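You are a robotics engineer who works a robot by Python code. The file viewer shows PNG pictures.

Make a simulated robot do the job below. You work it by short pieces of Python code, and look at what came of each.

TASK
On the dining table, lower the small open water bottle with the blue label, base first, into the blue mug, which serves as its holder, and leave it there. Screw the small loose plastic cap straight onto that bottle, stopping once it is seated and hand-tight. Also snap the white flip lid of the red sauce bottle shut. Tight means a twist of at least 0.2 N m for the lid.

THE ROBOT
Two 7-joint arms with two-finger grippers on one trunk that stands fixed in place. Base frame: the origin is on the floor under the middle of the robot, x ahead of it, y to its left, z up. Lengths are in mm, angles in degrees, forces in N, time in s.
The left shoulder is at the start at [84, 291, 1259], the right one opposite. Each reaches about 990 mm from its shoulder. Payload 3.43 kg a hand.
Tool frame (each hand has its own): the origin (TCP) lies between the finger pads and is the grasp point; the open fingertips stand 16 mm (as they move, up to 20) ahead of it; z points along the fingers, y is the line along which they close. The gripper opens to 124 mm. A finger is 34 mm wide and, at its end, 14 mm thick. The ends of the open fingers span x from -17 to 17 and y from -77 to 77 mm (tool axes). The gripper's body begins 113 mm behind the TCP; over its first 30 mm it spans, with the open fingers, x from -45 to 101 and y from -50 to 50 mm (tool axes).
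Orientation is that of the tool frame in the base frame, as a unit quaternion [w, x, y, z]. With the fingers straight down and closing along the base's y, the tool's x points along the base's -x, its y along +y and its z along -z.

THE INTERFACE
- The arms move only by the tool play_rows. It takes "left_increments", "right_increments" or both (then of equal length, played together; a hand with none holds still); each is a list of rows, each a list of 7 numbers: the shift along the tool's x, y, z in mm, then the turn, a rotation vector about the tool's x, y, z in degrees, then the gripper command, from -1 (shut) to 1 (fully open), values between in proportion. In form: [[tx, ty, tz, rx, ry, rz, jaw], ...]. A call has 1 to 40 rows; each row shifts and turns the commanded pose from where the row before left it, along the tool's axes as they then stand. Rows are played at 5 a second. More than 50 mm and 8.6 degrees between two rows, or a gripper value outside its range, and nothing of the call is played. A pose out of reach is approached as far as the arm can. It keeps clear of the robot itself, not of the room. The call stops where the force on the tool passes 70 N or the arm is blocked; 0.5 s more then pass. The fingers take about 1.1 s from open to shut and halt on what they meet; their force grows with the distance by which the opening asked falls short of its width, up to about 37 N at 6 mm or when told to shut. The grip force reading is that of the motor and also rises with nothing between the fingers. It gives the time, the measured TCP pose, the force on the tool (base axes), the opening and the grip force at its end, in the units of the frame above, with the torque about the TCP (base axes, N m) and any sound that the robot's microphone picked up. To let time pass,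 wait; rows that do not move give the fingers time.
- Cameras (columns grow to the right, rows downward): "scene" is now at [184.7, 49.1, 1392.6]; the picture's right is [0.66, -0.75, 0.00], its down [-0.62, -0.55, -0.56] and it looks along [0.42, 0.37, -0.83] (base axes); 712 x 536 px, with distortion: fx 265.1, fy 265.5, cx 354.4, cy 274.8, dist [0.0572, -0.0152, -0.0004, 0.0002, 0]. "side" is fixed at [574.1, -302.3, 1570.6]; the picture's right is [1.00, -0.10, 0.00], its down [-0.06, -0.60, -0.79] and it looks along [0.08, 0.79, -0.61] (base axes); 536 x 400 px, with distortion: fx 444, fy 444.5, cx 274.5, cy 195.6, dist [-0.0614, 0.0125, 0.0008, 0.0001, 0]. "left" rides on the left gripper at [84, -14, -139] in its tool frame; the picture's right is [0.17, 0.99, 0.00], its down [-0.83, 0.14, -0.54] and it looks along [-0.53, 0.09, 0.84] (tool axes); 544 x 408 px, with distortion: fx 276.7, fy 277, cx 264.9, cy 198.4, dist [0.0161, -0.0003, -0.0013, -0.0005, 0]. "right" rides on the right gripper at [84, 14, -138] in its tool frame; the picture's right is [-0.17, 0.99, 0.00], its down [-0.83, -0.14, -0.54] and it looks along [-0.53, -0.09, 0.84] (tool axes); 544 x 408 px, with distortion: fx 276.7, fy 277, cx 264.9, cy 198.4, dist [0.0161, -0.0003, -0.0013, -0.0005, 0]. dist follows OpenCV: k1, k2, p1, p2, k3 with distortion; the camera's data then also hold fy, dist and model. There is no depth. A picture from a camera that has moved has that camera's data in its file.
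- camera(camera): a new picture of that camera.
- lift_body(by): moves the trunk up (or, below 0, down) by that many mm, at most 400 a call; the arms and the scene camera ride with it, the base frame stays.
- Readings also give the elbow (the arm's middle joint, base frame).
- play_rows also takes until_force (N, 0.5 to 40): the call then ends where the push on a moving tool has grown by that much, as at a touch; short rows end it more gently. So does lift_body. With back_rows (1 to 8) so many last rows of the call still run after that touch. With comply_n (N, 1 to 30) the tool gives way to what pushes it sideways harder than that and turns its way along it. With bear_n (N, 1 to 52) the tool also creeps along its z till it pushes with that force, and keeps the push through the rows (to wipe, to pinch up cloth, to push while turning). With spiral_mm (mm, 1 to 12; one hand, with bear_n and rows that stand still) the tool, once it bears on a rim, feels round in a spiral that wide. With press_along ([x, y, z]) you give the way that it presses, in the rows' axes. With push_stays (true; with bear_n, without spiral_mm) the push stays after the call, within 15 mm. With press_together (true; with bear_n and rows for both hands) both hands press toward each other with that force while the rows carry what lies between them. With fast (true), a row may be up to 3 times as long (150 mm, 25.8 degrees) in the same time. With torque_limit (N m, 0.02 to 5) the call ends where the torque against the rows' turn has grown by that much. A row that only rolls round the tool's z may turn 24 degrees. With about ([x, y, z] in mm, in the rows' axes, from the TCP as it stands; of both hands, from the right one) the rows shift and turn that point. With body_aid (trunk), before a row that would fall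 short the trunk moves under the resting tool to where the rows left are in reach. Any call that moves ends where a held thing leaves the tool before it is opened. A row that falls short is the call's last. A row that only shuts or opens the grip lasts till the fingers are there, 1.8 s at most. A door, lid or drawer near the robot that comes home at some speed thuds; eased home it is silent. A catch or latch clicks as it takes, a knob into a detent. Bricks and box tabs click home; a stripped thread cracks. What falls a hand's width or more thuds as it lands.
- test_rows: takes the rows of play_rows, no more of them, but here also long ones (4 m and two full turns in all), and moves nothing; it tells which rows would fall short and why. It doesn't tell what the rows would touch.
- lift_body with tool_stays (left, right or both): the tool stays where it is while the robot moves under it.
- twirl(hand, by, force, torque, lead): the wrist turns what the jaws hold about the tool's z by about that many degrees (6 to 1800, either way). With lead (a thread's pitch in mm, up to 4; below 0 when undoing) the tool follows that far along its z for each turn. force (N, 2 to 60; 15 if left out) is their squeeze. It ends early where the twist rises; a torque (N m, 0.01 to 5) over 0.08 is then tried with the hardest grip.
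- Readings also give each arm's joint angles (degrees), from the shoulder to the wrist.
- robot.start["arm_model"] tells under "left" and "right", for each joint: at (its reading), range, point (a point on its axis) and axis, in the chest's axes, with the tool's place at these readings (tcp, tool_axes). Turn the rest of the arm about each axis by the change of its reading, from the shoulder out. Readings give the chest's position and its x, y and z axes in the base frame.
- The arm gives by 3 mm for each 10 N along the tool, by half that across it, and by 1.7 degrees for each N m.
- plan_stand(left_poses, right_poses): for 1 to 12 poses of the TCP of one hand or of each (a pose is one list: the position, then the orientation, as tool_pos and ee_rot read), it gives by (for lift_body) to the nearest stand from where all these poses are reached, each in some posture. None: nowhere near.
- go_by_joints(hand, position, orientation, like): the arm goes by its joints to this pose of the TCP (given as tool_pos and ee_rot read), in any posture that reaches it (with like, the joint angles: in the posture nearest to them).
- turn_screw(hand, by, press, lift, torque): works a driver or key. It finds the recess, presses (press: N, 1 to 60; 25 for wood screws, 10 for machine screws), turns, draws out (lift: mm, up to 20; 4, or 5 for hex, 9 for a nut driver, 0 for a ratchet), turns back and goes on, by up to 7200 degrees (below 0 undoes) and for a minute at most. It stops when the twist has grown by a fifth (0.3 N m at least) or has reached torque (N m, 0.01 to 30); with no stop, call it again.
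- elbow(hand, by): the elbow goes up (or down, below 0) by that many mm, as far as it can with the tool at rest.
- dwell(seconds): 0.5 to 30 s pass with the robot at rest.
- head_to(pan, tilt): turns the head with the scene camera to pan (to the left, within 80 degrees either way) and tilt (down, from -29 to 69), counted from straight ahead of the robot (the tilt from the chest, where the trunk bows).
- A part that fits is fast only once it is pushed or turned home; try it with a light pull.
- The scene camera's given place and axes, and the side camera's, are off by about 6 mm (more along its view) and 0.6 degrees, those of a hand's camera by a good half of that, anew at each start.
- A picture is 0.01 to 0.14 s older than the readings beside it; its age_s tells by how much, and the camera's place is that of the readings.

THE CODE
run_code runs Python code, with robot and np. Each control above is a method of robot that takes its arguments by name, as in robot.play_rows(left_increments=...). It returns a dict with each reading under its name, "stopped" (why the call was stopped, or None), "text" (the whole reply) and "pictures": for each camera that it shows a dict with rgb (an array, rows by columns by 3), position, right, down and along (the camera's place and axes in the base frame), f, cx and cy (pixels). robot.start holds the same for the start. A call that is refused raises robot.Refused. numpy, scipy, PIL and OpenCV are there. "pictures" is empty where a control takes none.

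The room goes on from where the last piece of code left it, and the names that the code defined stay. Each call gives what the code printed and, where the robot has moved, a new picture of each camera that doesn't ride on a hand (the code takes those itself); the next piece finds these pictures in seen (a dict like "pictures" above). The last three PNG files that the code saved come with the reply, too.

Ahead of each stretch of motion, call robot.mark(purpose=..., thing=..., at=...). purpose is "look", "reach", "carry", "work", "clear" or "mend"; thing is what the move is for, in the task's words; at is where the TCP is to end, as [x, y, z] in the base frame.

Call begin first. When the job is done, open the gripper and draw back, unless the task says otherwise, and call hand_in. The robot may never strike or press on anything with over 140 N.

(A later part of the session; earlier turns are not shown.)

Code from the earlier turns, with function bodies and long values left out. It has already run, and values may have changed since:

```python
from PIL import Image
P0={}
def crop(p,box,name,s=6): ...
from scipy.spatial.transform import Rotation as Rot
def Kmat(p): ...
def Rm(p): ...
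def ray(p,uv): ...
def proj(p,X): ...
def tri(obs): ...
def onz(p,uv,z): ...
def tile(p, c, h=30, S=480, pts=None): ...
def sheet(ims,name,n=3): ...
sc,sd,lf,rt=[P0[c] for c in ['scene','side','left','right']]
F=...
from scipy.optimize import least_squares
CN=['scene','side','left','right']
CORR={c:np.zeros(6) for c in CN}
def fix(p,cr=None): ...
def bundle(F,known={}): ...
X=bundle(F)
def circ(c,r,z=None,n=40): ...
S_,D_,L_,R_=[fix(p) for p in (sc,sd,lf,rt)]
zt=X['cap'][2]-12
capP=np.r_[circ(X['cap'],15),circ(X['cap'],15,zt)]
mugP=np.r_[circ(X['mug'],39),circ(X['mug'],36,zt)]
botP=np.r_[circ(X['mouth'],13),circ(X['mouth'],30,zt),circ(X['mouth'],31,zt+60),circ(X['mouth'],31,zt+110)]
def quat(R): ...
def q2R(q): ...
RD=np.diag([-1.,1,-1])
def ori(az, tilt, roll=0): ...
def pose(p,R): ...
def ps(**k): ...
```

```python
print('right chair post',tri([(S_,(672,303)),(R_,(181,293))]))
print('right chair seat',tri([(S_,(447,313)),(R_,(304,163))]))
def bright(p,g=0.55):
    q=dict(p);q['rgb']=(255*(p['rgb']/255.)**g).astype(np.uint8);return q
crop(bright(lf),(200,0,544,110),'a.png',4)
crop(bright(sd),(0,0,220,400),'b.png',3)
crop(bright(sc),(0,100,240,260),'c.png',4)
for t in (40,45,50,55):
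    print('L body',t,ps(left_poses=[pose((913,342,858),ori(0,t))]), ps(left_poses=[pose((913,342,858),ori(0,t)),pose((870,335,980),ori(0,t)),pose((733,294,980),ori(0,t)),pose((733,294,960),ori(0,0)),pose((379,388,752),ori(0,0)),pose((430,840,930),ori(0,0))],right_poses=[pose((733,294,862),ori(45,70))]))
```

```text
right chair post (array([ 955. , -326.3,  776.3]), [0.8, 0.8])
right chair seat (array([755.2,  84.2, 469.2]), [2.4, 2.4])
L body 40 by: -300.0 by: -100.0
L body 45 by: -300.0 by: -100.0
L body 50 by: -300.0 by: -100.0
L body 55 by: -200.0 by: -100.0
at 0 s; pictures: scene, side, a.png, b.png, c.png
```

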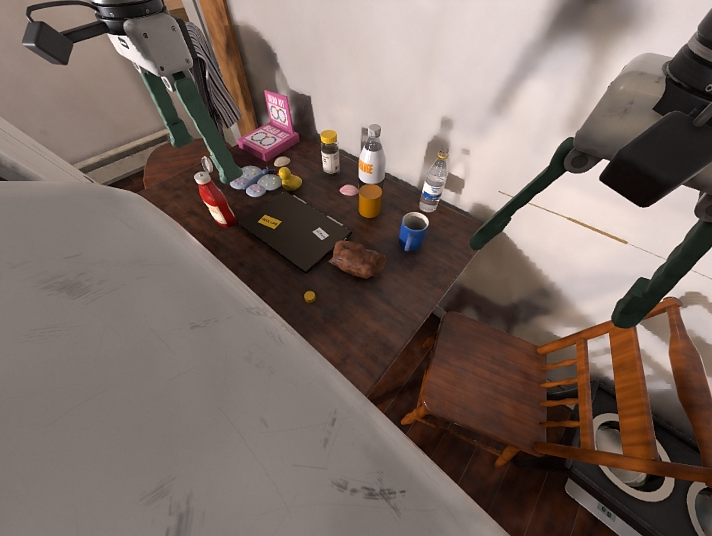

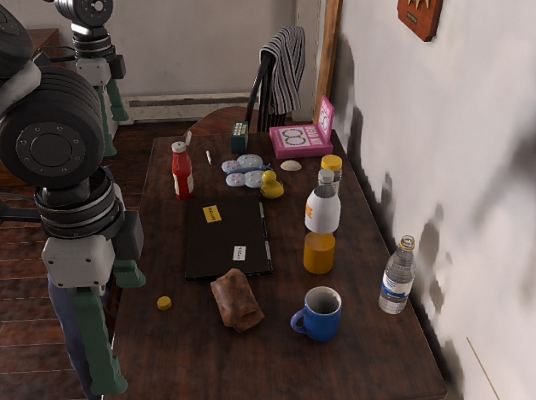

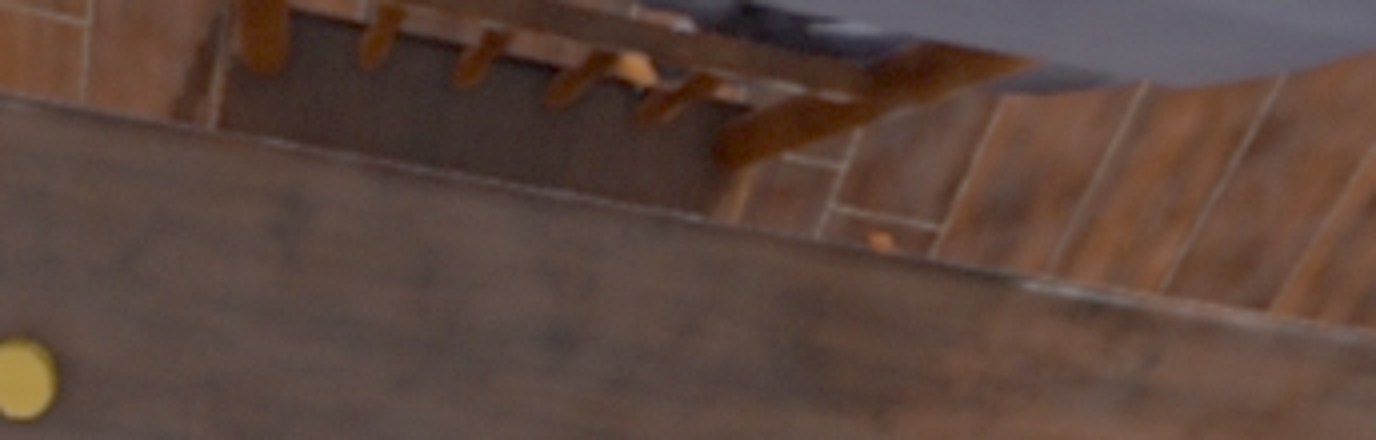

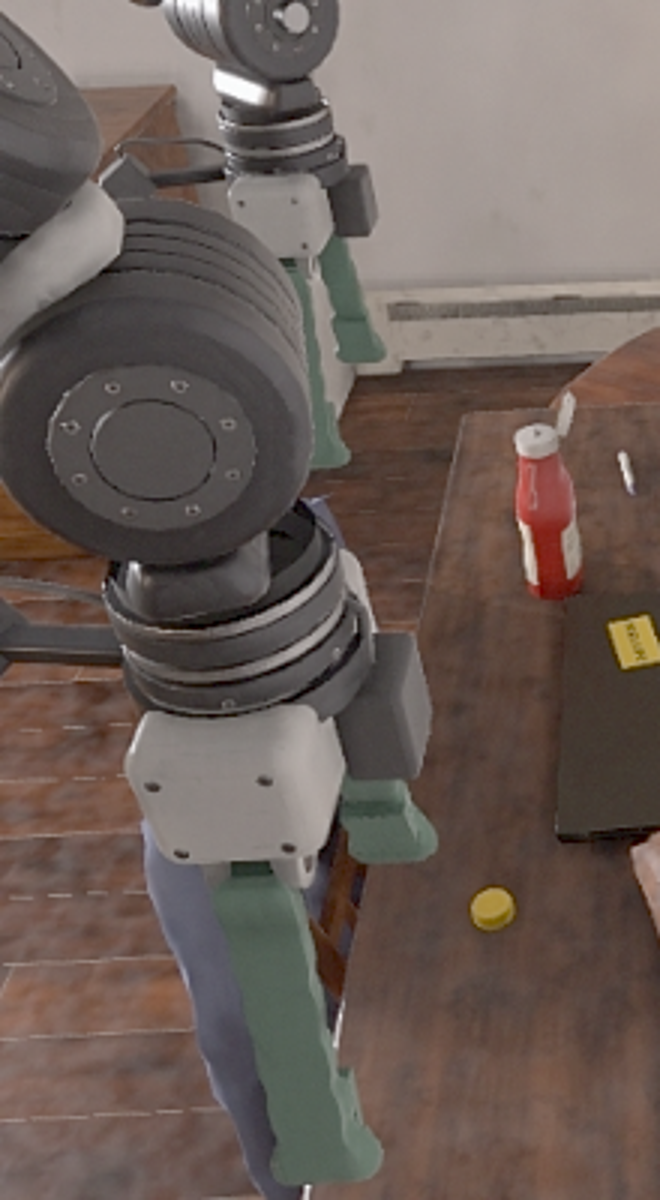

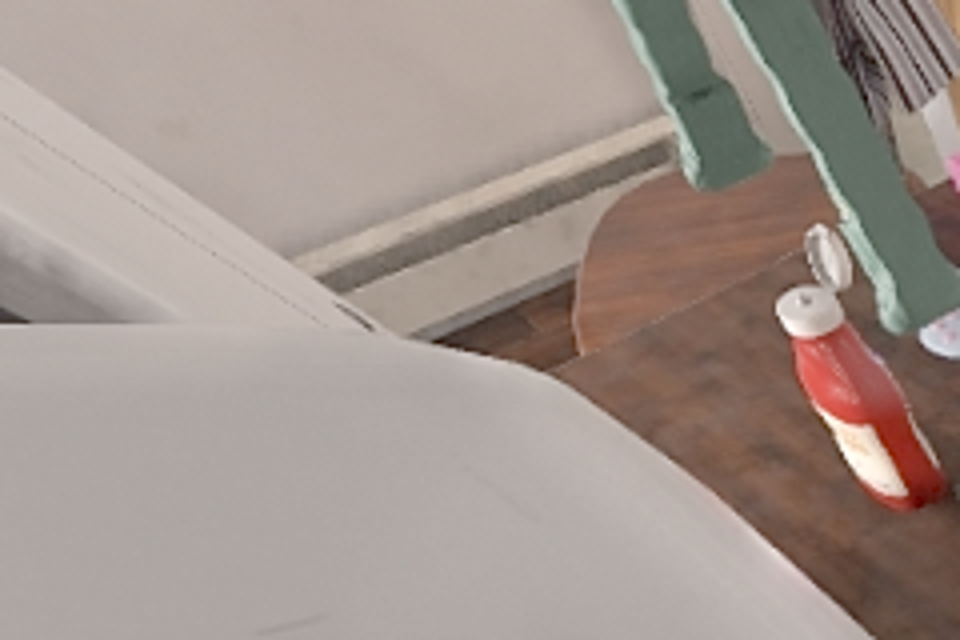

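```python
AM=robot.start['arm_model']
CH=[np.array(robot.start['chest position']),np.array(robot.start['chest axes']).T]
def fk(h,q,ch=None):
    ch=ch or CH;m=AM[h];R=np.eye(3);t=np.zeros(3);pts=[]
    for i in range(7):
        p=np.array(m['point'][i]);pts.append(R@p+t)
        Ri=Rot.from_rotvec(np.array(m['axis'][i])*np.radians(q[i]-m['at'][i])).as_matrix()
        t=R@(p-Ri@p)+t;R=R@Ri
    return ch[0]+ch[1]@(R@np.array(m['tcp'])+t),ch[1]@R@np.array(m['tool_axes']).T,[ch[0]+ch[1]@p for p in pts]
def ik(h,p,R,q0,ch=None,w=0.02):
    rg=np.array(AM[h]['range']);q0=np.clip(q0,rg[:,0]+2.1,rg[:,1]-2.1)
    def f(q):
        a,B,_=fk(h,q,ch);return np.r_[a-p,np.degrees(Rot.from_matrix(B@R.T).as_rotvec())*4,(q-q0)*w]
    s=least_squares(f,q0,bounds=(rg[:,0]+2,rg[:,1]-2));return s.x,np.linalg.norm(s.fun[:6])
for h in('left','right'):
    a,B,pts=fk(h,AM[h]['at']);print(a.round(),np.round(pts))
from scipy.spatial.transform import Slerp
def simpath(h,q,wps,ch):
    p0,R0,_=fk(h,q,ch)
    for p,R in wps:
        p=np.array(p,float);sl=Slerp([0,1],Rot.from_matrix([R0,R]));mx=0
        for s in np.linspace(0,1,7)[1:]:
            q,e=ik(h,p0+(p-p0)*s,sl(s).as_matrix(),q,ch);mx=max(mx,e)
        print(h,p,q.round(),'err',round(e,1),'max',round(mx,1),'elbow',fk(h,q,ch)[2][3].round());p0,R0=p,R
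    return q
for dz in (-150,-220):
    ch=[CH[0]+[0,0,dz],CH[1]];print(dz)
    simpath('left',np.array(AM['left']['at']),[((830,342,950),ori(0,48)),((913,342,858),ori(0,48)),((890,335,980),ori(0,48)),((733,294,980),ori(0,48)),((733,294,864),ori(0,48)),((640,294,950),ori(0,48)),((379,388,830),ori(0,0)),((379,388,752),ori(0,0)),((733,294,960),ori(0,0)),((430,840,930),ori(0,0))],ch)
    for ro in (0,180):
        simpath('right',np.array(AM['right']['at']),[((500,100,900),ori(25,35,ro/2)),((650,210,890),ori(45,70,ro)),((733,294,862),ori(45,70,ro))],ch)
```

```text
[ 327.  493. 1139.] [[  84.  216. 1259.]
 [  84.  291. 1259.]
 [  65.  380. 1330.]
 [  53.  588. 1504.]
 [ 292.  459. 1449.]
 [ 327.  493. 1384.]
 [ 327.  493. 1329.]]
[ 433.    7. 1163.] [[  83. -216. 1259.]
 [  83. -291. 1259.]
 [ 167. -297. 1339.]
 [ 366. -277. 1522.]
 [ 383.   -6. 1470.]
 [ 433.    7. 1408.]
 [ 433.    7. 1353.]]
-150
left [830. 342. 950.] [-29. 145.  46.  88. -37. -12. 143.] err 0.0 max 0.0 elbow [ 375.  492. 1261.]
left [913. 342. 858.] [-64. 145.  91.  64. -41. -23. 108.] err 9.0 max 9.0 elbow [ 416.  485. 1086.]
left [890. 335. 980.] [-52. 145.  93.  68. -57. -22. 115.] err 2.2 max 6.5 elbow [ 414.  485. 1155.]
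left [733. 294. 980.] [-50. 135.  96. 107. -75. -31. 146.] err 0.0 max 0.0 elbow [ 371.  543. 1162.]
left [733. 294. 864.] [-62. 133.  90. 107. -60. -41. 139.] err 0.0 max 0.0 elbow [ 368.  552. 1101.]
left [640. 294. 950.] [-48. 130.  92. 127. -82. -34. 164.] err 0.0 max 0.0 elbow [ 348.  567. 1165.]
left [379. 388. 830.] [-30. 114.  64. 140. -82.   9. 162.] err 0.0 max 0.0 elbow [ 247.  632. 1187.]
left [379. 388. 752.] [-41. 115.  58. 137. -74.  -5. 159.] err 0.0 max 0.0 elbow [ 266.  628. 1153.]
left [733. 294. 960.] [-38. 145.  79.  75. -82.  15. 132.] err 65.0 max 65.0 elbow [ 396.  486. 1226.]
left [430. 840. 930.] [-10. 122.   4.  46. -78.  45.  64.] err 0.0 max 22.8 elbow [ 240.  615. 1248.]
right [500. 100. 900.] [ 156.   -9. -110.  115.  -57.  -12. -170.] err 0.0 max 0.0 elbow [ 392. -199. 1322.]
right [650. 210. 890.] [ 152.  -21. -131.  103.  -35.  -52. -170.] err 85.3 max 85.3 elbow [ 393. -131. 1276.]
right [733. 294. 862.] [ 149.  -21. -139.   85.  -14.  -32. -170.] err 152.3 max 152.3 elbow [ 403. -133. 1257.]
right [500. 100. 900.] [ 149.   -7. -103.  114.  -67.  -15.  -83.] err 0.0 max 0.0 elbow [ 418. -213. 1284.]
right [650. 210. 890.] [ 116.    5. -105.   96.   -9.  -44.  -77.] err 0.0 max 0.0 elbow [ 468. -293. 1077.]
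right [733. 294. 862.] [ 112.  -11. -105.   63.   -7.  -28.  -79.] err 0.0 max 0.0 elbow [ 451. -187. 1051.]
-220
left [830. 342. 950.] [-24. 145.  50.  86. -43.  -7. 142.] err 0.0 max 0.0 elbow [ 361.  491. 1217.]
left [913. 342. 858.] [-59. 145.  94.  64. -49. -22. 109.] err 9.4 max 9.4 elbow [ 417.  485. 1049.]
left [890. 335. 980.] [-46. 145.  92.  67. -60. -18. 116.] err 10.8 max 10.8 elbow [ 407.  485. 1123.]
left [733. 294. 980.] [-41. 136.  95. 104. -80. -24. 147.] err 0.0 max 0.0 elbow [ 367.  533. 1137.]
left [733. 294. 864.] [-53. 134.  91. 108. -68. -35. 145.] err 0.0 max 0.0 elbow [ 370.  547. 1077.]
left [640. 294. 950.] [-34. 131.  87. 126. -82. -23. 165.] err 0.0 max 0.0 elbow [ 332.  562. 1156.]
left [379. 388. 830.] [-11. 116.  56. 140. -82.  22. 162.] err 0.0 max 0.0 elbow [ 225.  624. 1174.]
left [379. 388. 752.] [-22. 116.  51. 140. -76.   7. 162.] err 0.0 max 0.0 elbow [ 248.  625. 1141.]
left [733. 294. 960.] [-30. 145.  75.  76. -82.  21. 132.] err 76.9 max 76.9 elbow [ 377.  486. 1197.]
left [430. 840. 930.] [ -8. 132. -15.  44. -72.  64.  65.] err 0.0 max 37.8 elbow [ 261.  583. 1219.]
right [500. 100. 900.] [ 168.   -7. -110.  115.  -52.   -2. -170.] err 0.4 max 0.4 elbow [ 344. -213. 1313.]
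right [650. 210. 890.] [ 163.  -21. -132.  104.  -27.  -43. -170.] err 70.9 max 70.9 elbow [ 353. -131. 1264.]
right [733. 294. 862.] [ 156.  -21. -138.   85.  -12.  -27. -170.] err 133.6 max 133.6 elbow [ 382. -133. 1227.]
right [500. 100. 900.] [156.  -4. -98. 113. -69.  -7. -85.] err 0.0 max 0.0 elbow [ 396. -231. 1258.]
right [650. 210. 890.] [123.   5. -98.  98. -21. -43. -67.] err 0.0 max 0.0 elbow [ 469. -296. 1053.]
right [733. 294. 862.] [ 119.  -10. -101.   67.  -15.  -28.  -74.] err 0.0 max 0.0 elbow [ 457. -195. 1028.]
at 0 s; pictures: none, as the robot has not moved
```

```python
def best(h,p,R,ch,n=25,seed=0):
    rg=np.array(AM[h]['range']);rs=np.random.RandomState(seed);out=[]
    for i in range(n):
        q,e=ik(h,np.array(p,float),R,rs.uniform(rg[:,0],rg[:,1]),ch,w=0.005)
        if e<0.5: out.append((np.minimum(q-rg[:,0],rg[:,1]-q).min(),q))
    out.sort(key=lambda a:-a[0]);return out
for dz in (-150,-200,-250):
    ch=[CH[0]+[0,0,dz],CH[1]];print(dz)
    for p,R in [((913,342,858),ori(0,48)),((733,294,965),ori(0,0)),((379,388,752),ori(0,0)),((430,840,930),ori(0,0))]:
        o=best('left',p,R,ch,14)
        for m,q in o[:2]:print('  ',p,round(m),q.round(),fk('left',q,ch)[2][3].round())
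    o=best('right',(733,294,872),ori(45,80,180),ch,10)
    for m,q in o[:2]:print('   R',round(m),q.round(),fk('right',q,ch)[2][3].round())
```

```text
-150
   (913, 342, 858) 42 [119.  33. -93.  61. -42. -20. 111.] [ 425.  471. 1099.]
   (913, 342, 858) 41 [ 86.  18. -16.  62. -40. -59.  49.] [407. 402. 930.]
   (733, 294, 965) 2 [ 149.    7. -145.   47.  -73.   55.  124.] [ 431.  317. 1275.]
   (733, 294, 965) 2 [ 149.   -6.  145.   47.   73.   55. -125.] [ 431.  268. 1276.]
   (379, 388, 752) 2 [155. -11. 145. 137.  34.  -4. 163.] [ 411.  238. 1307.]
   (379, 388, 752) 2 [ 126.   67. -105.  137.  -82.   -5.  159.] [ 260.  634. 1118.]
   (430, 840, 930) 15 [ -2. 132. -26.  62. -40.  58.  94.] [ 236.  588. 1302.]
   (430, 840, 930) 9 [ -4. 138. -44.  67.  -2.  61. 121.] [ 255.  565. 1320.]
   R 14 [  92.   -9.  -83.   64.    6.  -26. -118.] [ 417. -201.  937.]
   R 9 [  77.  -14.  -57.   64.    1.  -25. -148.] [ 363. -169.  872.]
-200
   (913, 342, 858) 38 [ 90.  17. -12.  62. -46. -63.  51.] [420. 396. 902.]
   (913, 342, 858) 37 [123.  32. -93.  61. -47. -19. 113.] [ 425.  471. 1078.]
   (379, 388, 752) 4 [-14. 123.  33. 140. -63.   4. 161.] [ 257.  605. 1201.]
   (379, 388, 752) 2 [165. -11. 145. 140.  31.   4. 162.] [ 372.  237. 1310.]
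   (430, 840, 930) 8 [ -8. 129.  -8.  44. -76.  58.  63.] [ 256.  593. 1227.]
   (430, 840, 930) 7 [ -2. 140. -47.  65.   1.  66. 123.] [ 250.  553. 1288.]
   R 15 [  96.   -8.  -81.   68.    1.  -31. -115.] [ 431. -208.  913.]
   R 9 [  81.  -14.  -56.   68.   -2.  -31. -145.] [ 379. -173.  840.]
-250
   (913, 342, 858) 33 [ 95.  15.  -8.  61. -51. -68.  53.] [434. 389. 879.]
   (913, 342, 858) 33 [128.  32. -94.  60. -51. -16. 114.] [ 424.  466. 1057.]
   (379, 388, 752) 3 [ -5. 123.  34. 141. -66.  13. 162.] [ 232.  605. 1177.]
   (379, 388, 752) 2 [168. -19. 135. 141.  41.  12. 162.] [ 348.  186. 1270.]
   (430, 840, 930) 11 [ -7. 136. -23.  44. -66.  72.  68.] [ 267.  569. 1204.]
   (430, 840, 930) 7 [  0. 140. -36.  57. -33.  72.  97.] [ 244.  555. 1240.]
   R 16 [ 101.   -7.  -78.   71.   -4.  -34. -111.] [ 442. -211.  890.]
   R 10 [  85.  -13.  -56.   71.   -6.  -36. -140.] [ 397. -176.  815.]
at 0 s; pictures: none, as the robot has not moved
```

```python
import time
def rows_to(p0,R0,wps,step=35,ang=7.5):
    # wps: (pos,R,jaw[,n]); straight pieces
    rows=[];p=np.array(p0,float);R=R0
    for w in wps:
        p1=np.array(w[0],float);R1=w[1];a=np.degrees(Rot.from_matrix(R.T@R1).magnitude())
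        n=w[3] if len(w)>3 else max(1,int(np.ceil(max(np.linalg.norm(p1-p)/step,a/ang))))
        sl=Slerp([0,1],Rot.from_matrix([R,R1]));ps_=p.copy()
        for i in range(1,n+1):
            pn=ps_+(p1-ps_)*i/n;Rn=sl(i/n).as_matrix()
            rows.append([float(v) for v in np.r_[R.T@(pn-p),np.degrees(Rot.from_matrix(R.T@Rn).as_rotvec()),w[2]]]);p,R=pn,Rn
    return rows
s=robot.start
t=time.time()
print(robot.test_rows(left_increments=rows_to(s['left_tool_pos'],q2R(s['left_ee_rot']),[((800,342,1160),ori(0,48),0.5)]))['text'])
print(robot.test_rows(right_increments=rows_to(s['right_tool_pos'],q2R(s['right_ee_rot']),[((500,50,1120),ori(25,35,90),1),((580,100,1090),ori(45,80,180),1)]))['text'])
print(time.time()-t)
for x in (680,720,740,760,780,800,830):
    print(x,ps(left_poses=[pose((x,294,965),ori(0,0))]),time.time()-t)
for z in (900,1060,1260):
    print(z,[(x,ps(left_poses=[pose((x,291,z),ori(0,90,90))])) for x in (1020,1060,1100,1140,1180)],time.time()-t)
```

```text
every row is in reach
every row is in reach
0.4942057132720947
680 by: 0.0 0.679166316986084
720 by: -200.0 0.8664760589599609
740 by: -200.0 1.0458049774169922
760 by: -200.0 1.2239582538604736
780 by: None 1.4172451496124268
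800 by: -100.0 1.6300482749938965
830 by: None 1.8132078647613525
900 [(1020, 'by: -400.0'), (1060, 'by: -400.0'), (1100, 'by: -400.0'), (1140, 'by: None'), (1180, 'by: None')] 2.7353427410125732
1060 [(1020, 'by: -300.0'), (1060, 'by: -300.0'), (1100, 'by: -400.0'), (1140, 'by: None'), (1180, 'by: None')] 3.6473517417907715
1260 [(1020, 'by: -100.0'), (1060, 'by: None'), (1100, 'by: None'), (1140, 'by: None'), (1180, 'by: None')] 4.571050643920898
at 0 s; pictures: scene, side
```

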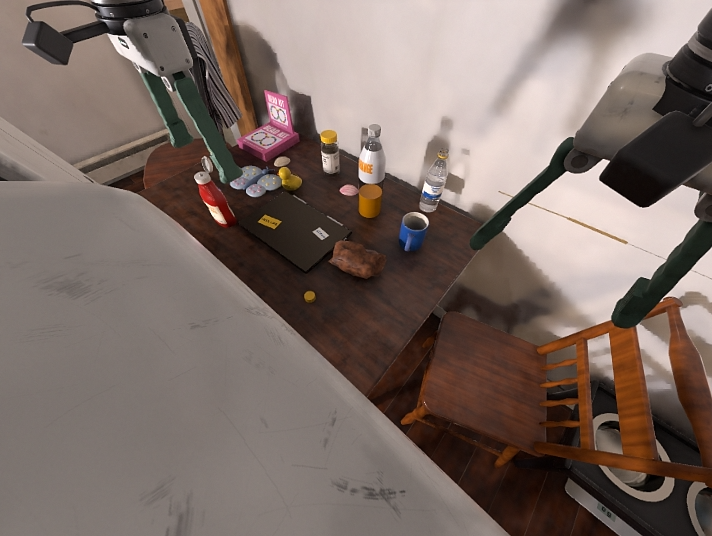

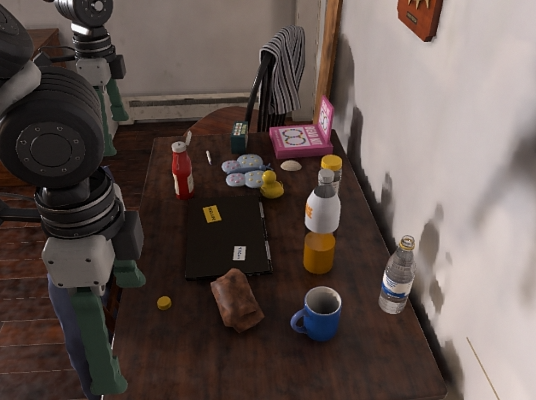

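```python
ST={}
def upd(r,show=True):
    global CH
    ST.update({k:v for k,v in r.items() if k!='pictures'})
    if 'chest position' in r: CH=[np.array(r['chest position']),np.array(r['chest axes']).T]
    if show: print(r['text'])
    return r
robot.mark(purpose='reach',thing='small open water bottle with the blue label',at=[913,342,858])
r=upd(robot.lift_body(by=-100))
```

```text
clock: 1.8
left_tool_pos: [324.8, 492.6, 1041.0]
left_ee_rot: [0.001, 0.0, 1.0, 0.0]
left_force: [0.9, -0.4, -0.1]
left_ft_torque: [0.02, 0.01, 0.03]
left_finger_gap: 123.9
left_grasp_force: 0.1
left_joint angles: [53.3, 125.2, -0.7, 137.3, -76.0, 36.6, 135.9]
left_elbow: [59.5, 605.2, 1387.1]
right_tool_pos: [433.3, 7.5, 1064.0]
right_ee_rot: [0.001, 0.0, 1.0, 0.002]
right_force: [0.1, -1.1, -0.1]
right_ft_torque: [0.03, 0.0, 0.02]
right_finger_gap: 123.8
right_grasp_force: 0.0
right_joint angles: [159.9, 3.2, -88.8, 105.4, -82.5, 34.3, -165.1]
right_elbow: [415.2, -279.5, 1385.6]
trunk travel left (down, up): [-316.0, 275.0]
chest position: [81.9, -0.7, 1175.8]
chest axes: [[0.8201, 0.0001, -0.5722], [0.0, 1.0, 0.0001], [0.5722, -0.0001, 0.8201]]
head pan, tilt: [41.4, 56.0]
at 2 s; pictures: scene, side
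```

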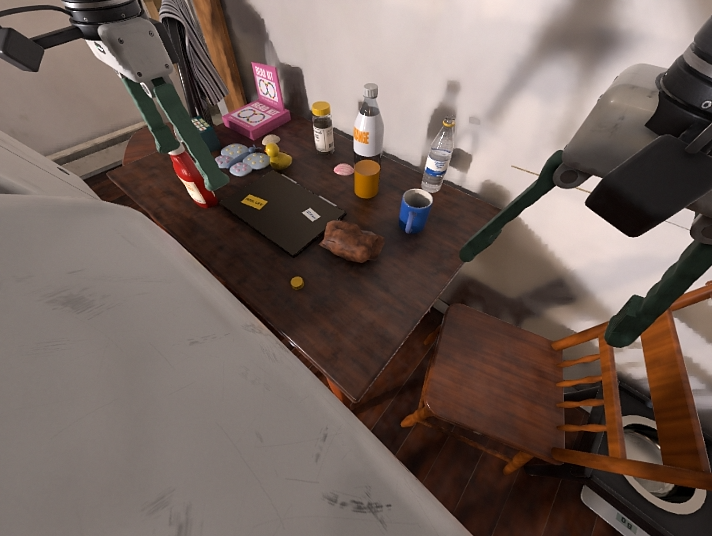

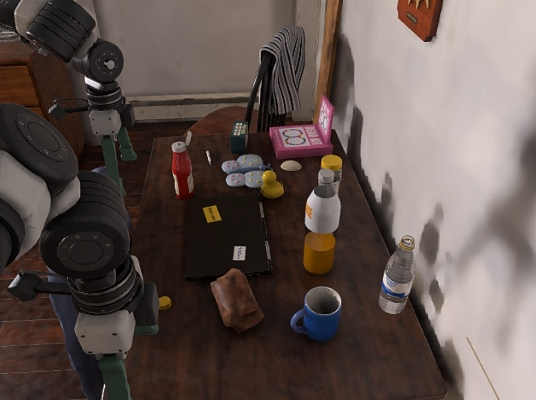

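```python
def cam(c):
    p=robot.camera(camera=c)['pictures'][c];p['name']=c;return p
P1={c:cam(c) for c in CN}
def chat(d):
    return [CH[0]+np.array([-0.157*d,0,0.93*d]),Rot.from_euler('y',-0.05*d,degrees=True).as_matrix()@CH[1]]
def ikm(h,p,R,q0,ch=None):
    rg=np.array(AM[h]['range']);q0=np.clip(q0,rg[:,0]+1.1,rg[:,1]-1.1)
    def f(q):
        a,B,_=fk(h,q,ch);m=np.minimum(q-rg[:,0],rg[:,1]-q)
        return np.r_[a-p,np.degrees(Rot.from_matrix(B@R.T).as_rotvec())*4,(q-q0)*0.003,np.exp(-m/10)]
    s=least_squares(f,q0,bounds=(rg[:,0]+1,rg[:,1]-1),max_nfev=300);return s.x,np.linalg.norm(s.fun[:6])
for d in (0,-50,-100):
    ch=chat(d);print(d);q=np.array([135,35,-100,80,-45,-10,130.])
    for p,R in [((700,335,1040),ori(0,48)),((913,342,858),ori(0,48)),((905,342,980),ori(0,48)),((733,294,980),ori(0,48)),((733,294,864),ori(0,48)),((379,388,850),ori(0,0)),((379,388,752),ori(0,0)),((560,350,960),ori(0,0)),((733,294,985),ori(0,0)),((733,294,955),ori(0,0)),((430,840,930),ori(0,0))]:
        q,e=ikm('left',np.array(p,float),R,q,ch);print('  ',p,round(e,1),q.round(),fk('left',q,ch)[2][3].round())
    for t in (70,80):
        q,e=ikm('right',np.array((733,294,872.)),ori(45,t,180),np.array([112,-11,-105,63,-7,-28,-79.]),ch);print('   R',t,round(e,1),q.round(),fk('right',q,ch)[2][3].round())
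im=Image.fromarray(np.hstack([P1['left']['rgb'],P1['right']['rgb']])); im.resize((im.width*3//2,im.height*3//2),Image.BICUBIC).save('c.png')
```

```text
0
   (700, 335, 1040) 0.0 [ 151.   54. -104.  118.  -67.  -26.  150.] [ 330.  582. 1268.]
   (913, 342, 858) 0.0 [ 126.   32. -111.   65.  -32.  -17.  121.] [ 440.  471. 1161.]
   (905, 342, 980) 0.0 [ 136.   35. -104.   70.  -46.  -16.  122.] [ 427.  486. 1219.]
   (733, 294, 980) 0.0 [ 142.   46. -105.  112.  -61.  -33.  150.] [ 376.  547. 1242.]
   (733, 294, 864) 0.0 [ 128.   47. -107.  109.  -46.  -43.  139.] [ 383.  551. 1168.]
   (379, 388, 850) 0.0 [ 157.   65. -128.  142.  -75.    2.  162.] [ 263.  630. 1246.]
   (379, 388, 752) 0.0 [ 137.   64. -126.  135.  -68.  -14.  156.] [ 288.  626. 1185.]
   (560, 350, 960) 0.0 [ 162.   43. -124.  107.  -75.   23.  149.] [ 348.  533. 1331.]
   (733, 294, 985) 0.0 [ 153.   13. -136.   57.  -73.   44.  129.] [ 444.  355. 1324.]
   (733, 294, 955) 0.0 [ 151.   14. -134.   58.  -71.   40.  131.] [ 449.  364. 1308.]
   (430, 840, 930) 28.1 [ 165.   71. -146.   46.  -83.   21.   61.] [ 227.  647. 1237.]
   R 70 0.0 [ 104.  -10.  -94.   62.   -3.  -30. -100.] [ 447. -195. 1030.]
   R 80 0.0 [  99.  -10.  -98.   60.   14.  -26. -107.] [ 434. -196.  999.]
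-50
   (700, 335, 1040) 0.0 [ 157.   53. -100.  117.  -73.  -21.  152.] [ 330.  580. 1239.]
   (913, 342, 858) 0.0 [ 133.   34. -108.   69.  -37.  -18.  122.] [ 440.  483. 1138.]
   (905, 342, 980) 0.0 [ 141.   36. -100.   71.  -52.  -16.  122.] [ 429.  489. 1189.]
   (733, 294, 980) 0.0 [ 150.   46. -103.  113.  -67.  -28.  153.] [ 375.  547. 1221.]
   (733, 294, 864) 0.0 [ 135.   48. -104.  112.  -55.  -41.  145.] [ 387.  553. 1147.]
   (379, 388, 850) 5.9 [ 169.   66. -127.  143.  -78.   12.  163.] [ 253.  631. 1222.]
   (379, 388, 752) 0.0 [ 150.   65. -129.  140.  -71.   -8.  160.] [ 282.  630. 1169.]
   (560, 350, 960) 0.0 [ 168.   43. -121.  107.  -81.   27.  148.] [ 343.  534. 1300.]
   (733, 294, 985) 0.0 [ 160.   11. -138.   55.  -76.   49.  126.] [ 440.  345. 1303.]
   (733, 294, 955) 0.0 [ 158.   13. -136.   58.  -74.   44.  129.] [ 444.  358. 1290.]
   (430, 840, 930) 61.8 [ 169.   69. -146.   42.  -83.   22.   59.] [ 239.  643. 1200.]
   R 70 0.0 [112.  -8. -93.  68.  -8. -34. -94.] [ 467. -205. 1013.]
   R 80 0.0 [ 107.   -8.  -98.   68.   11.  -31. -103.] [ 459. -210.  984.]
-100
   (700, 335, 1040) 0.0 [163.  52. -95. 116. -78. -16. 152.] [ 333.  576. 1209.]
   (913, 342, 858) 0.0 [ 138.   36. -104.   72.  -44.  -19.  122.] [ 440.  492. 1109.]
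   (905, 342, 980) 0.0 [145.  36. -94.  70. -59. -16. 121.] [ 433.  489. 1156.]
   (733, 294, 980) 0.0 [ 156.   46. -100.  113.  -72.  -23.  154.] [ 375.  545. 1195.]
   (733, 294, 864) 0.0 [ 143.   48. -103.  115.  -62.  -37.  150.] [ 389.  554. 1129.]
   (379, 388, 850) 24.4 [ 169.   66. -116.  143.  -83.   19.  165.] [ 265.  629. 1175.]
   (379, 388, 752) 4.5 [ 169.   64. -138.  143.  -70.    1.  162.] [ 275.  626. 1171.]
   (560, 350, 960) 37.3 [ 169.   47. -114.  107.  -83.   27.  147.] [ 342.  551. 1240.]
   (733, 294, 985) 0.0 [ 166.    8. -143.   52.  -80.   55.  121.] [ 437.  327. 1277.]
   (733, 294, 955) 0.0 [ 165.   12. -138.   56.  -77.   50.  126.] [ 440.  346. 1267.]
   (430, 840, 930) 95.4 [ 169.   65. -146.   33.  -83.   26.   54.] [ 268.  632. 1162.]
   R 70 0.0 [119.  -7. -91.  73. -14. -36. -89.] [ 483. -210.  997.]
   R 80 0.0 [115.  -6. -97.  74.   6. -36. -99.] [ 478. -219.  969.]
at 2 s; pictures: c.png
```

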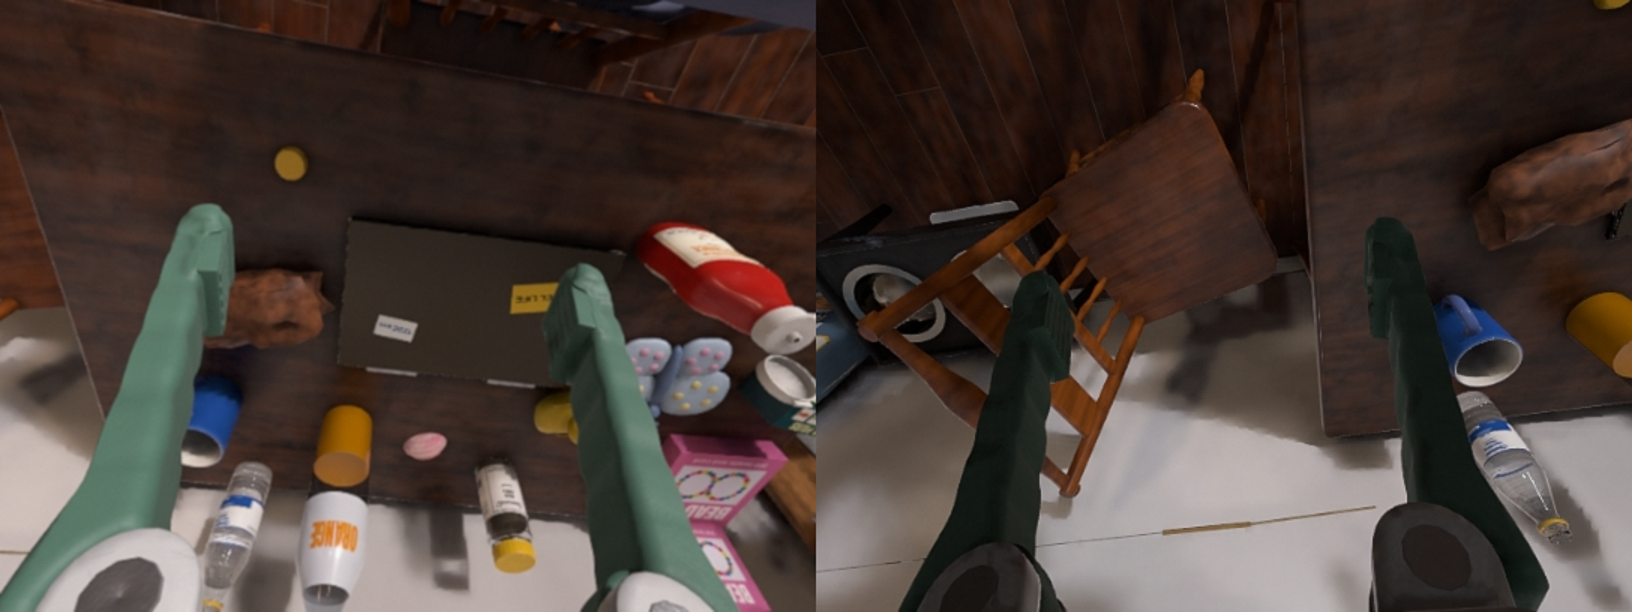

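```python
RB=ori(0,48);G=np.array([913,342,858.]);pre=G-RB[:,2]*200;print(pre)
q0=np.array(ST['left_joint angles'])
q1,e=ikm('left',pre,RB,np.array([145,50,-104,105,-60,-22,140.]));print(q1.round(1),e)
for s_ in np.linspace(0,1,11):
    a,B,pts=fk('left',q0+(q1-q0)*s_);print(round(s_,1),a.round(),'finger',(a+B@[0,77,16]).round(),'cam',(a+B@[125,-14,-139]).round(),'elbow',pts[3].round())
```

```text
[764.3710349  342.         991.82612127]
[ 141.    50.6 -102.7  105.   -57.   -28.4  138.2] 0.00022938809700970026
0.0 [ 326.  492. 1041.] finger [ 326.  569. 1025.] cam [ 201.  478. 1180.] elbow [  59.  605. 1385.]
0.1 [ 360.  503. 1020.] finger [357. 578. 996.] cam [ 219.  492. 1143.] elbow [  47.  634. 1333.]
0.2 [399. 506. 997.] finger [394. 578. 966.] cam [ 246.  497. 1105.] elbow [  51.  655. 1281.]
0.3 [442. 500. 975.] finger [437. 569. 937.] cam [ 280.  493. 1070.] elbow [  69.  669. 1233.]
0.4 [489. 484. 954.] finger [485. 551. 913.] cam [ 321.  478. 1038.] elbow [ 101.  675. 1193.]
0.5 [538. 461. 939.] finger [536. 526. 896.] cam [ 366.  455. 1013.] elbow [ 142.  674. 1164.]
0.6 [587. 431. 930.] finger [588. 498. 888.] cam [411. 426. 995.] elbow [ 190.  665. 1149.]
0.7 [634. 401. 930.] finger [639. 469. 891.] cam [455. 395. 983.] elbow [ 239.  649. 1149.]
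0.8 [680. 373. 938.] finger [687. 444. 906.] cam [497. 365. 979.] elbow [ 287.  627. 1164.]
0.9 [723. 353. 958.] finger [734. 427. 935.] cam [537. 342. 981.] elbow [ 327.  600. 1192.]
1.0 [764. 342. 992.] finger [776. 419. 981.] cam [577. 328. 992.] elbow [ 358.  568. 1232.]
at 2 s; pictures: none, as the robot has not moved
```

```python
pre=np.array([700,325,1050.])
q1,e=ikm('left',pre,RB,np.array([150,53,-104,117,-66,-26,149.]));print(q1.round(1),e)
dm=1e9
for s_ in np.linspace(0,1,21):
    a,B,pts=fk('left',q0+(q1-q0)*s_);f=a+B@[0,77,16]
    dm=min(dm,np.linalg.norm(f-[762,487,min(f[2],1020)]))
print('least distance of finger to orange bottle axis',dm)
if dm>95:
    r=upd(robot.go_by_joints(hand='left',position=pre.tolist(),orientation=quat(RB),like=q1.tolist()))
    P2={c:cam(c) for c in ['left','scene']}
    crop(P2['left'],(0,0,544,408),'a.png',2)
```

```text
[ 152.2   51.9 -103.8  117.7  -68.2  -25.   152.5] 0.0026115683671492527
least distance of finger to orange bottle axis 100.53731767378667
clock: 7.4
left_tool_pos: [700.5, 326.1, 1049.6]
left_ee_rot: [0.406, 0.0, 0.914, -0.001]
left_force: [0.0, -0.9, 0.4]
left_ft_torque: [0.0, -0.01, -0.05]
left_finger_gap: 123.9
left_grasp_force: 0.0
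left_joint angles: [148.6, 52.4, -98.6, 117.7, -71.1, -25.9, 152.1]
left_elbow: [337.9, 575.1, 1265.7]
right_tool_pos: [433.7, 7.9, 1064.3]
right_ee_rot: [0.0, 0.0, 1.0, 0.002]
right_force: [-0.1, 0.4, 1.2]
right_ft_torque: [0.0, -0.02, -0.01]
right_finger_gap: 123.8
right_grasp_force: 0.0
right_joint angles: [159.5, 3.3, -88.2, 105.4, -83.2, 34.1, -165.1]
right_elbow: [416.8, -279.2, 1382.9]
trunk travel left (down, up): [-316.0, 275.0]
chest position: [83.7, 0.6, 1175.3]
chest axes: [[0.8194, -0.0001, -0.5732], [0.0, 1.0, -0.0001], [0.5732, 0.0001, 0.8194]]
head pan, tilt: [41.4, 56.0]
at 7 s; pictures: scene, side, a.png
```

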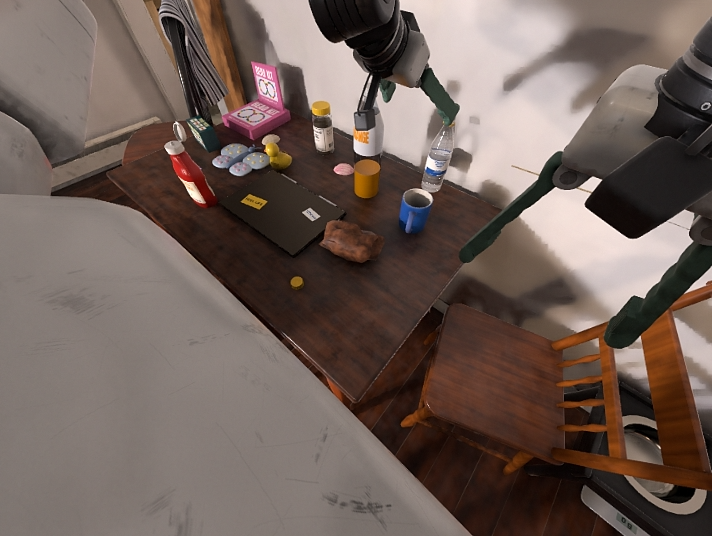

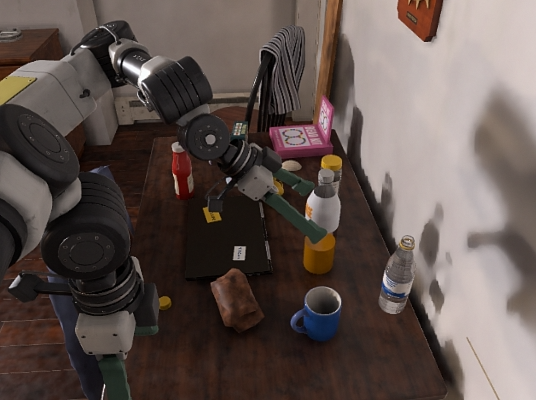

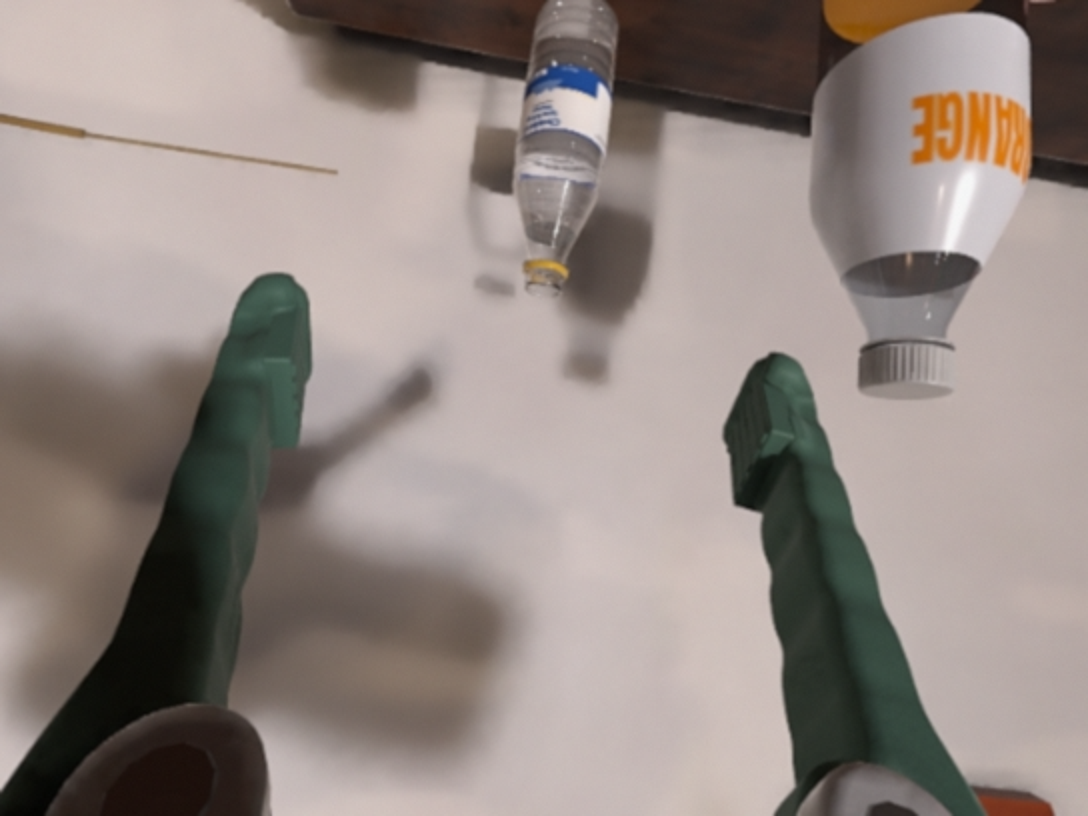

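```python
P2['side']=cam('side')
def T(h): return np.array(ST[h+'_tool_pos']),q2R(ST[h+'_ee_rot'])
p,R=T('left')
grid=np.array([p+R@[x,-14,z] for x in (0,60,80,100,120,140) for z in (-113,-133,-153,-173,-193)])
B=X['mouth']
botP=np.r_[circ(B,13,n=24),circ(B,30,735),circ(B,31,793),circ(B,31,843),circ(B,31,868)]
sheet([tile(fix(P2['side']),(225,195),40,700,grid),tile(fix(P2['scene']),(370,100),40,700,grid),tile(fix(P2['left']),(280,75),80,700,botP),tile(fix(P2['left']),(272,138),20,700)],'a.png',2)
```

```text
at 7 s; pictures: a.png
```

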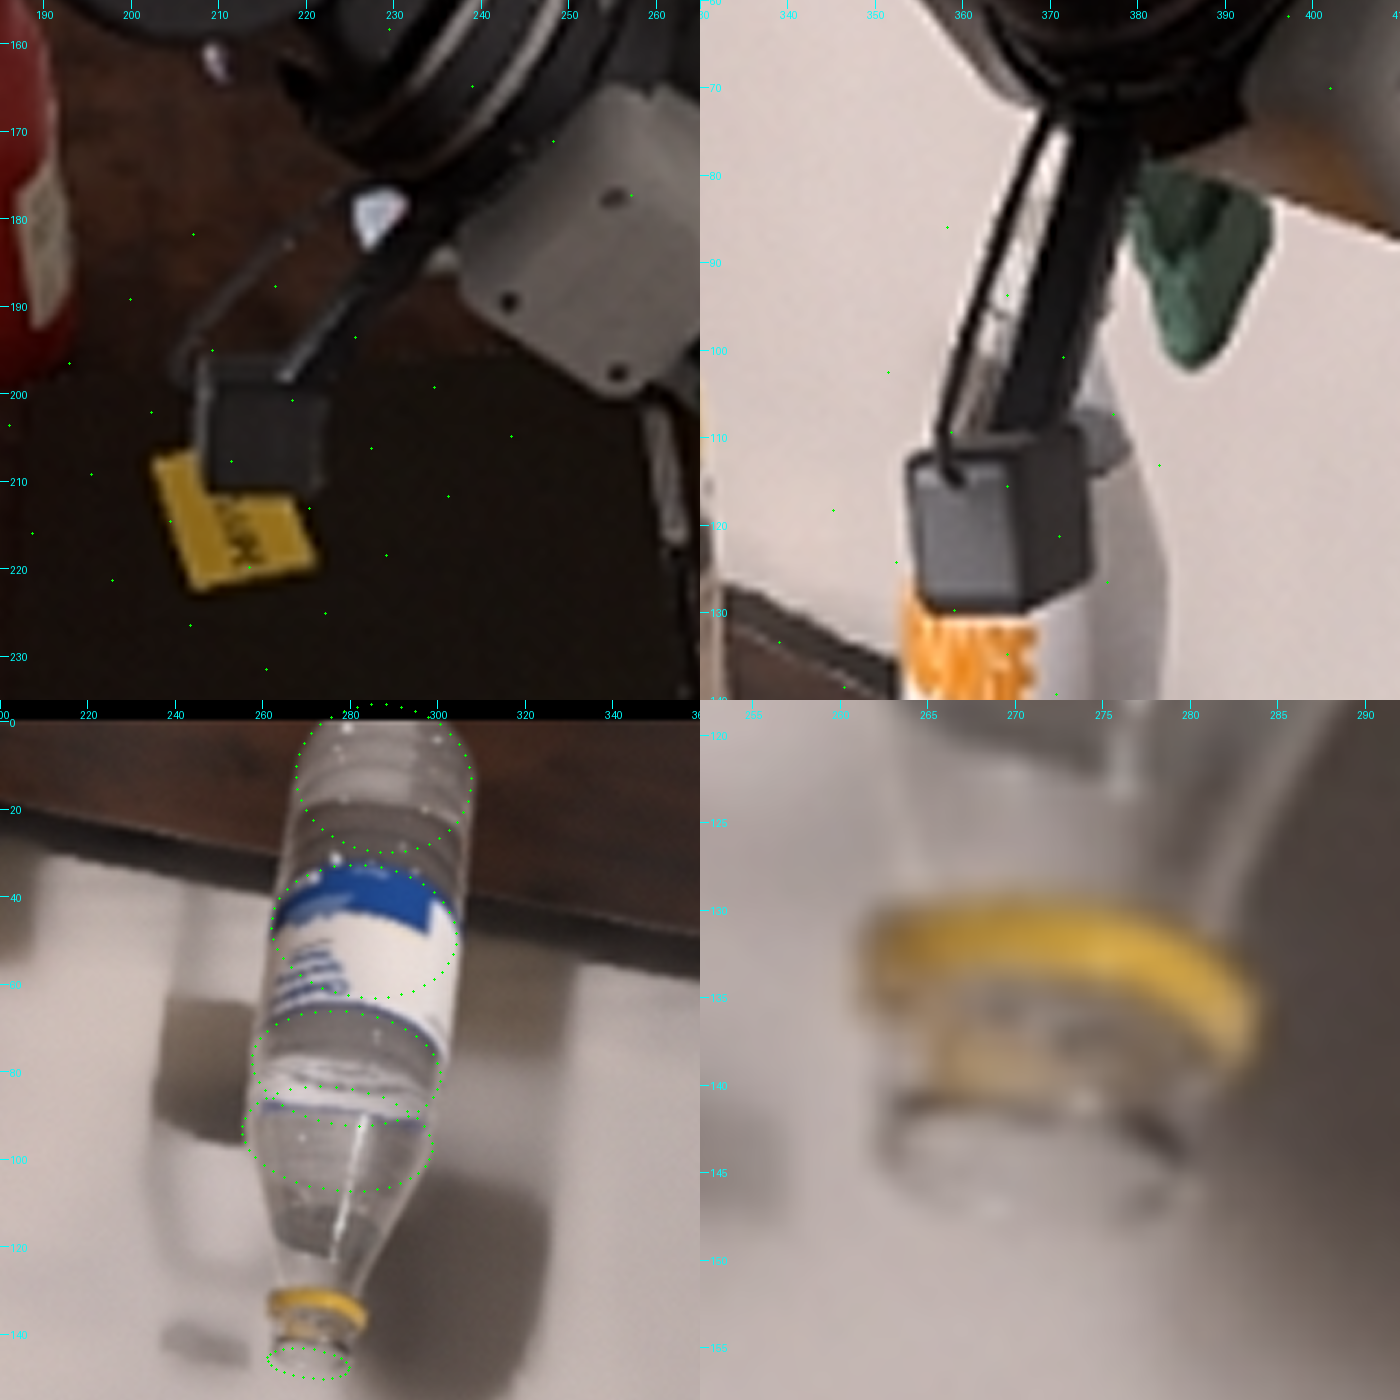

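```python
from scipy.ndimage import gaussian_filter1d
CMD={'left':[pre.copy(),RB.copy(),1.0],'right':[np.array([433.8,7,1064.1]),RD.copy(),1.0]}
def jaw(mm): return float(np.clip(mm/62-1,-1,1))
def path(h,wps,step=35,ang=7.5,n=None,rnd=20):
    """flowing path through wps (pos,R,jaw) from the commanded pose; gives list of poses"""
    W=[CMD[h]]+[[np.array(w[0],float),w[1],w[2]] for w in wps]
    L=[0]
    for a,b in zip(W,W[1:]):L.append(L[-1]+max(np.linalg.norm(b[0]-a[0])/step,np.degrees(Rot.from_matrix(a[1].T@b[1]).magnitude())/ang,1e-3))
    L=np.array(L);u=np.linspace(0,L[-1],600)
    Pn=np.array([np.interp(u,L,[w[0][k] for w in W]) for k in range(3)]).T
    if rnd and len(W)>2:
        ext=np.r_[2*Pn[0]-Pn[:0:-1],Pn,2*Pn[-1]-Pn[-2::-1]]
        Pn=gaussian_filter1d(ext,min(rnd/step/(u[1]),140),axis=0)[599:1199]
    sl=Slerp(L,Rot.from_matrix([w[1] for w in W]))
    if n is None:n=int(np.ceil(L[-1]+2))
    v=np.minimum(1,np.minimum(np.arange(1,n+1),np.arange(n,0,-1))/3.);s=np.minimum(np.cumsum(v)/v.sum()*L[-1],L[-1])
    return [[np.array([np.interp(t,u,Pn[:,k]) for k in range(3)]),sl(t).as_matrix(),float(np.interp(t,L,[w[2] for w in W]))] for t in s]
def torows(h,poses):
    p,R,_=CMD[h];rows=[]
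    for pn,Rn,j in poses:
        rows.append([float(v) for v in np.r_[R.T@(pn-p),np.degrees(Rot.from_matrix(R.T@Rn).as_rotvec()),j]]);p,R=pn,Rn
    return rows
def brief(r,hs):
    print('t',r['clock'],'stopped',r['stopped'])
    for h in hs:print(' ',h,{k[len(h)+1:]:v for k,v in r.items() if k.startswith(h+'_')})
    known=('clock','left_','right_','trunk','chest','head')
    for l in r['text'].split('\n'):
        if not l.startswith(known):print('  >',l)
def play(test=False,**k):
    hs=[h for h in('left','right') if h in k];poses={h:k.pop(h) for h in hs}
    a={h+'_increments':torows(h,poses[h]) for h in hs}
    t=robot.test_rows(**a)['text']
    if test or 'every row is in reach' not in t:
        print(len(poses[hs[0]]),'rows:',t);return None
    r=upd(robot.play_rows(**a,**k),False);brief(r,hs)
    for h in hs:
        if r['stopped'] or 'bear_n' in k or 'comply_n' in k:CMD[h]=[*T(h),poses[h][-1][2]]
        else:CMD[h]=list(poses[h][-1])
    return r
G=np.array([913,342.5,858.])
r=play(left=path('left',[(G-RB[:,2]*130,RB,jaw(96)),(G,RB,jaw(96))],step=32))
P3={c:cam(c) for c in ['left','right']}
sheet([Image.fromarray(P3['left']['rgb']).resize((816,612)),Image.fromarray(P3['right']['rgb']).resize((816,612))],'a.png')
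tile(fix(P3['left']),(272,204),204,900,botP).save('b.png')
```

```text
t 10.0 stopped None
  left {'tool_pos': [913.0, 341.9, 858.4], 'ee_rot': [0.407, -0.002, 0.913, -0.001], 'force': [0.2, -0.4, 0.3], 'ft_torque': [0.03, -0.05, 0.02], 'finger_gap': 96.0, 'grasp_force': 0.0, 'joint angles': [124.6, 32.9, -107.1, 64.9, -32.9, -18.7, 118.7], 'elbow': [441.0, 472.2, 1151.8]}
  > left joints allow a turn about the tool's z of: [310.0, -230.0]
at 10 s; pictures: scene, side, a.png, b.png
```

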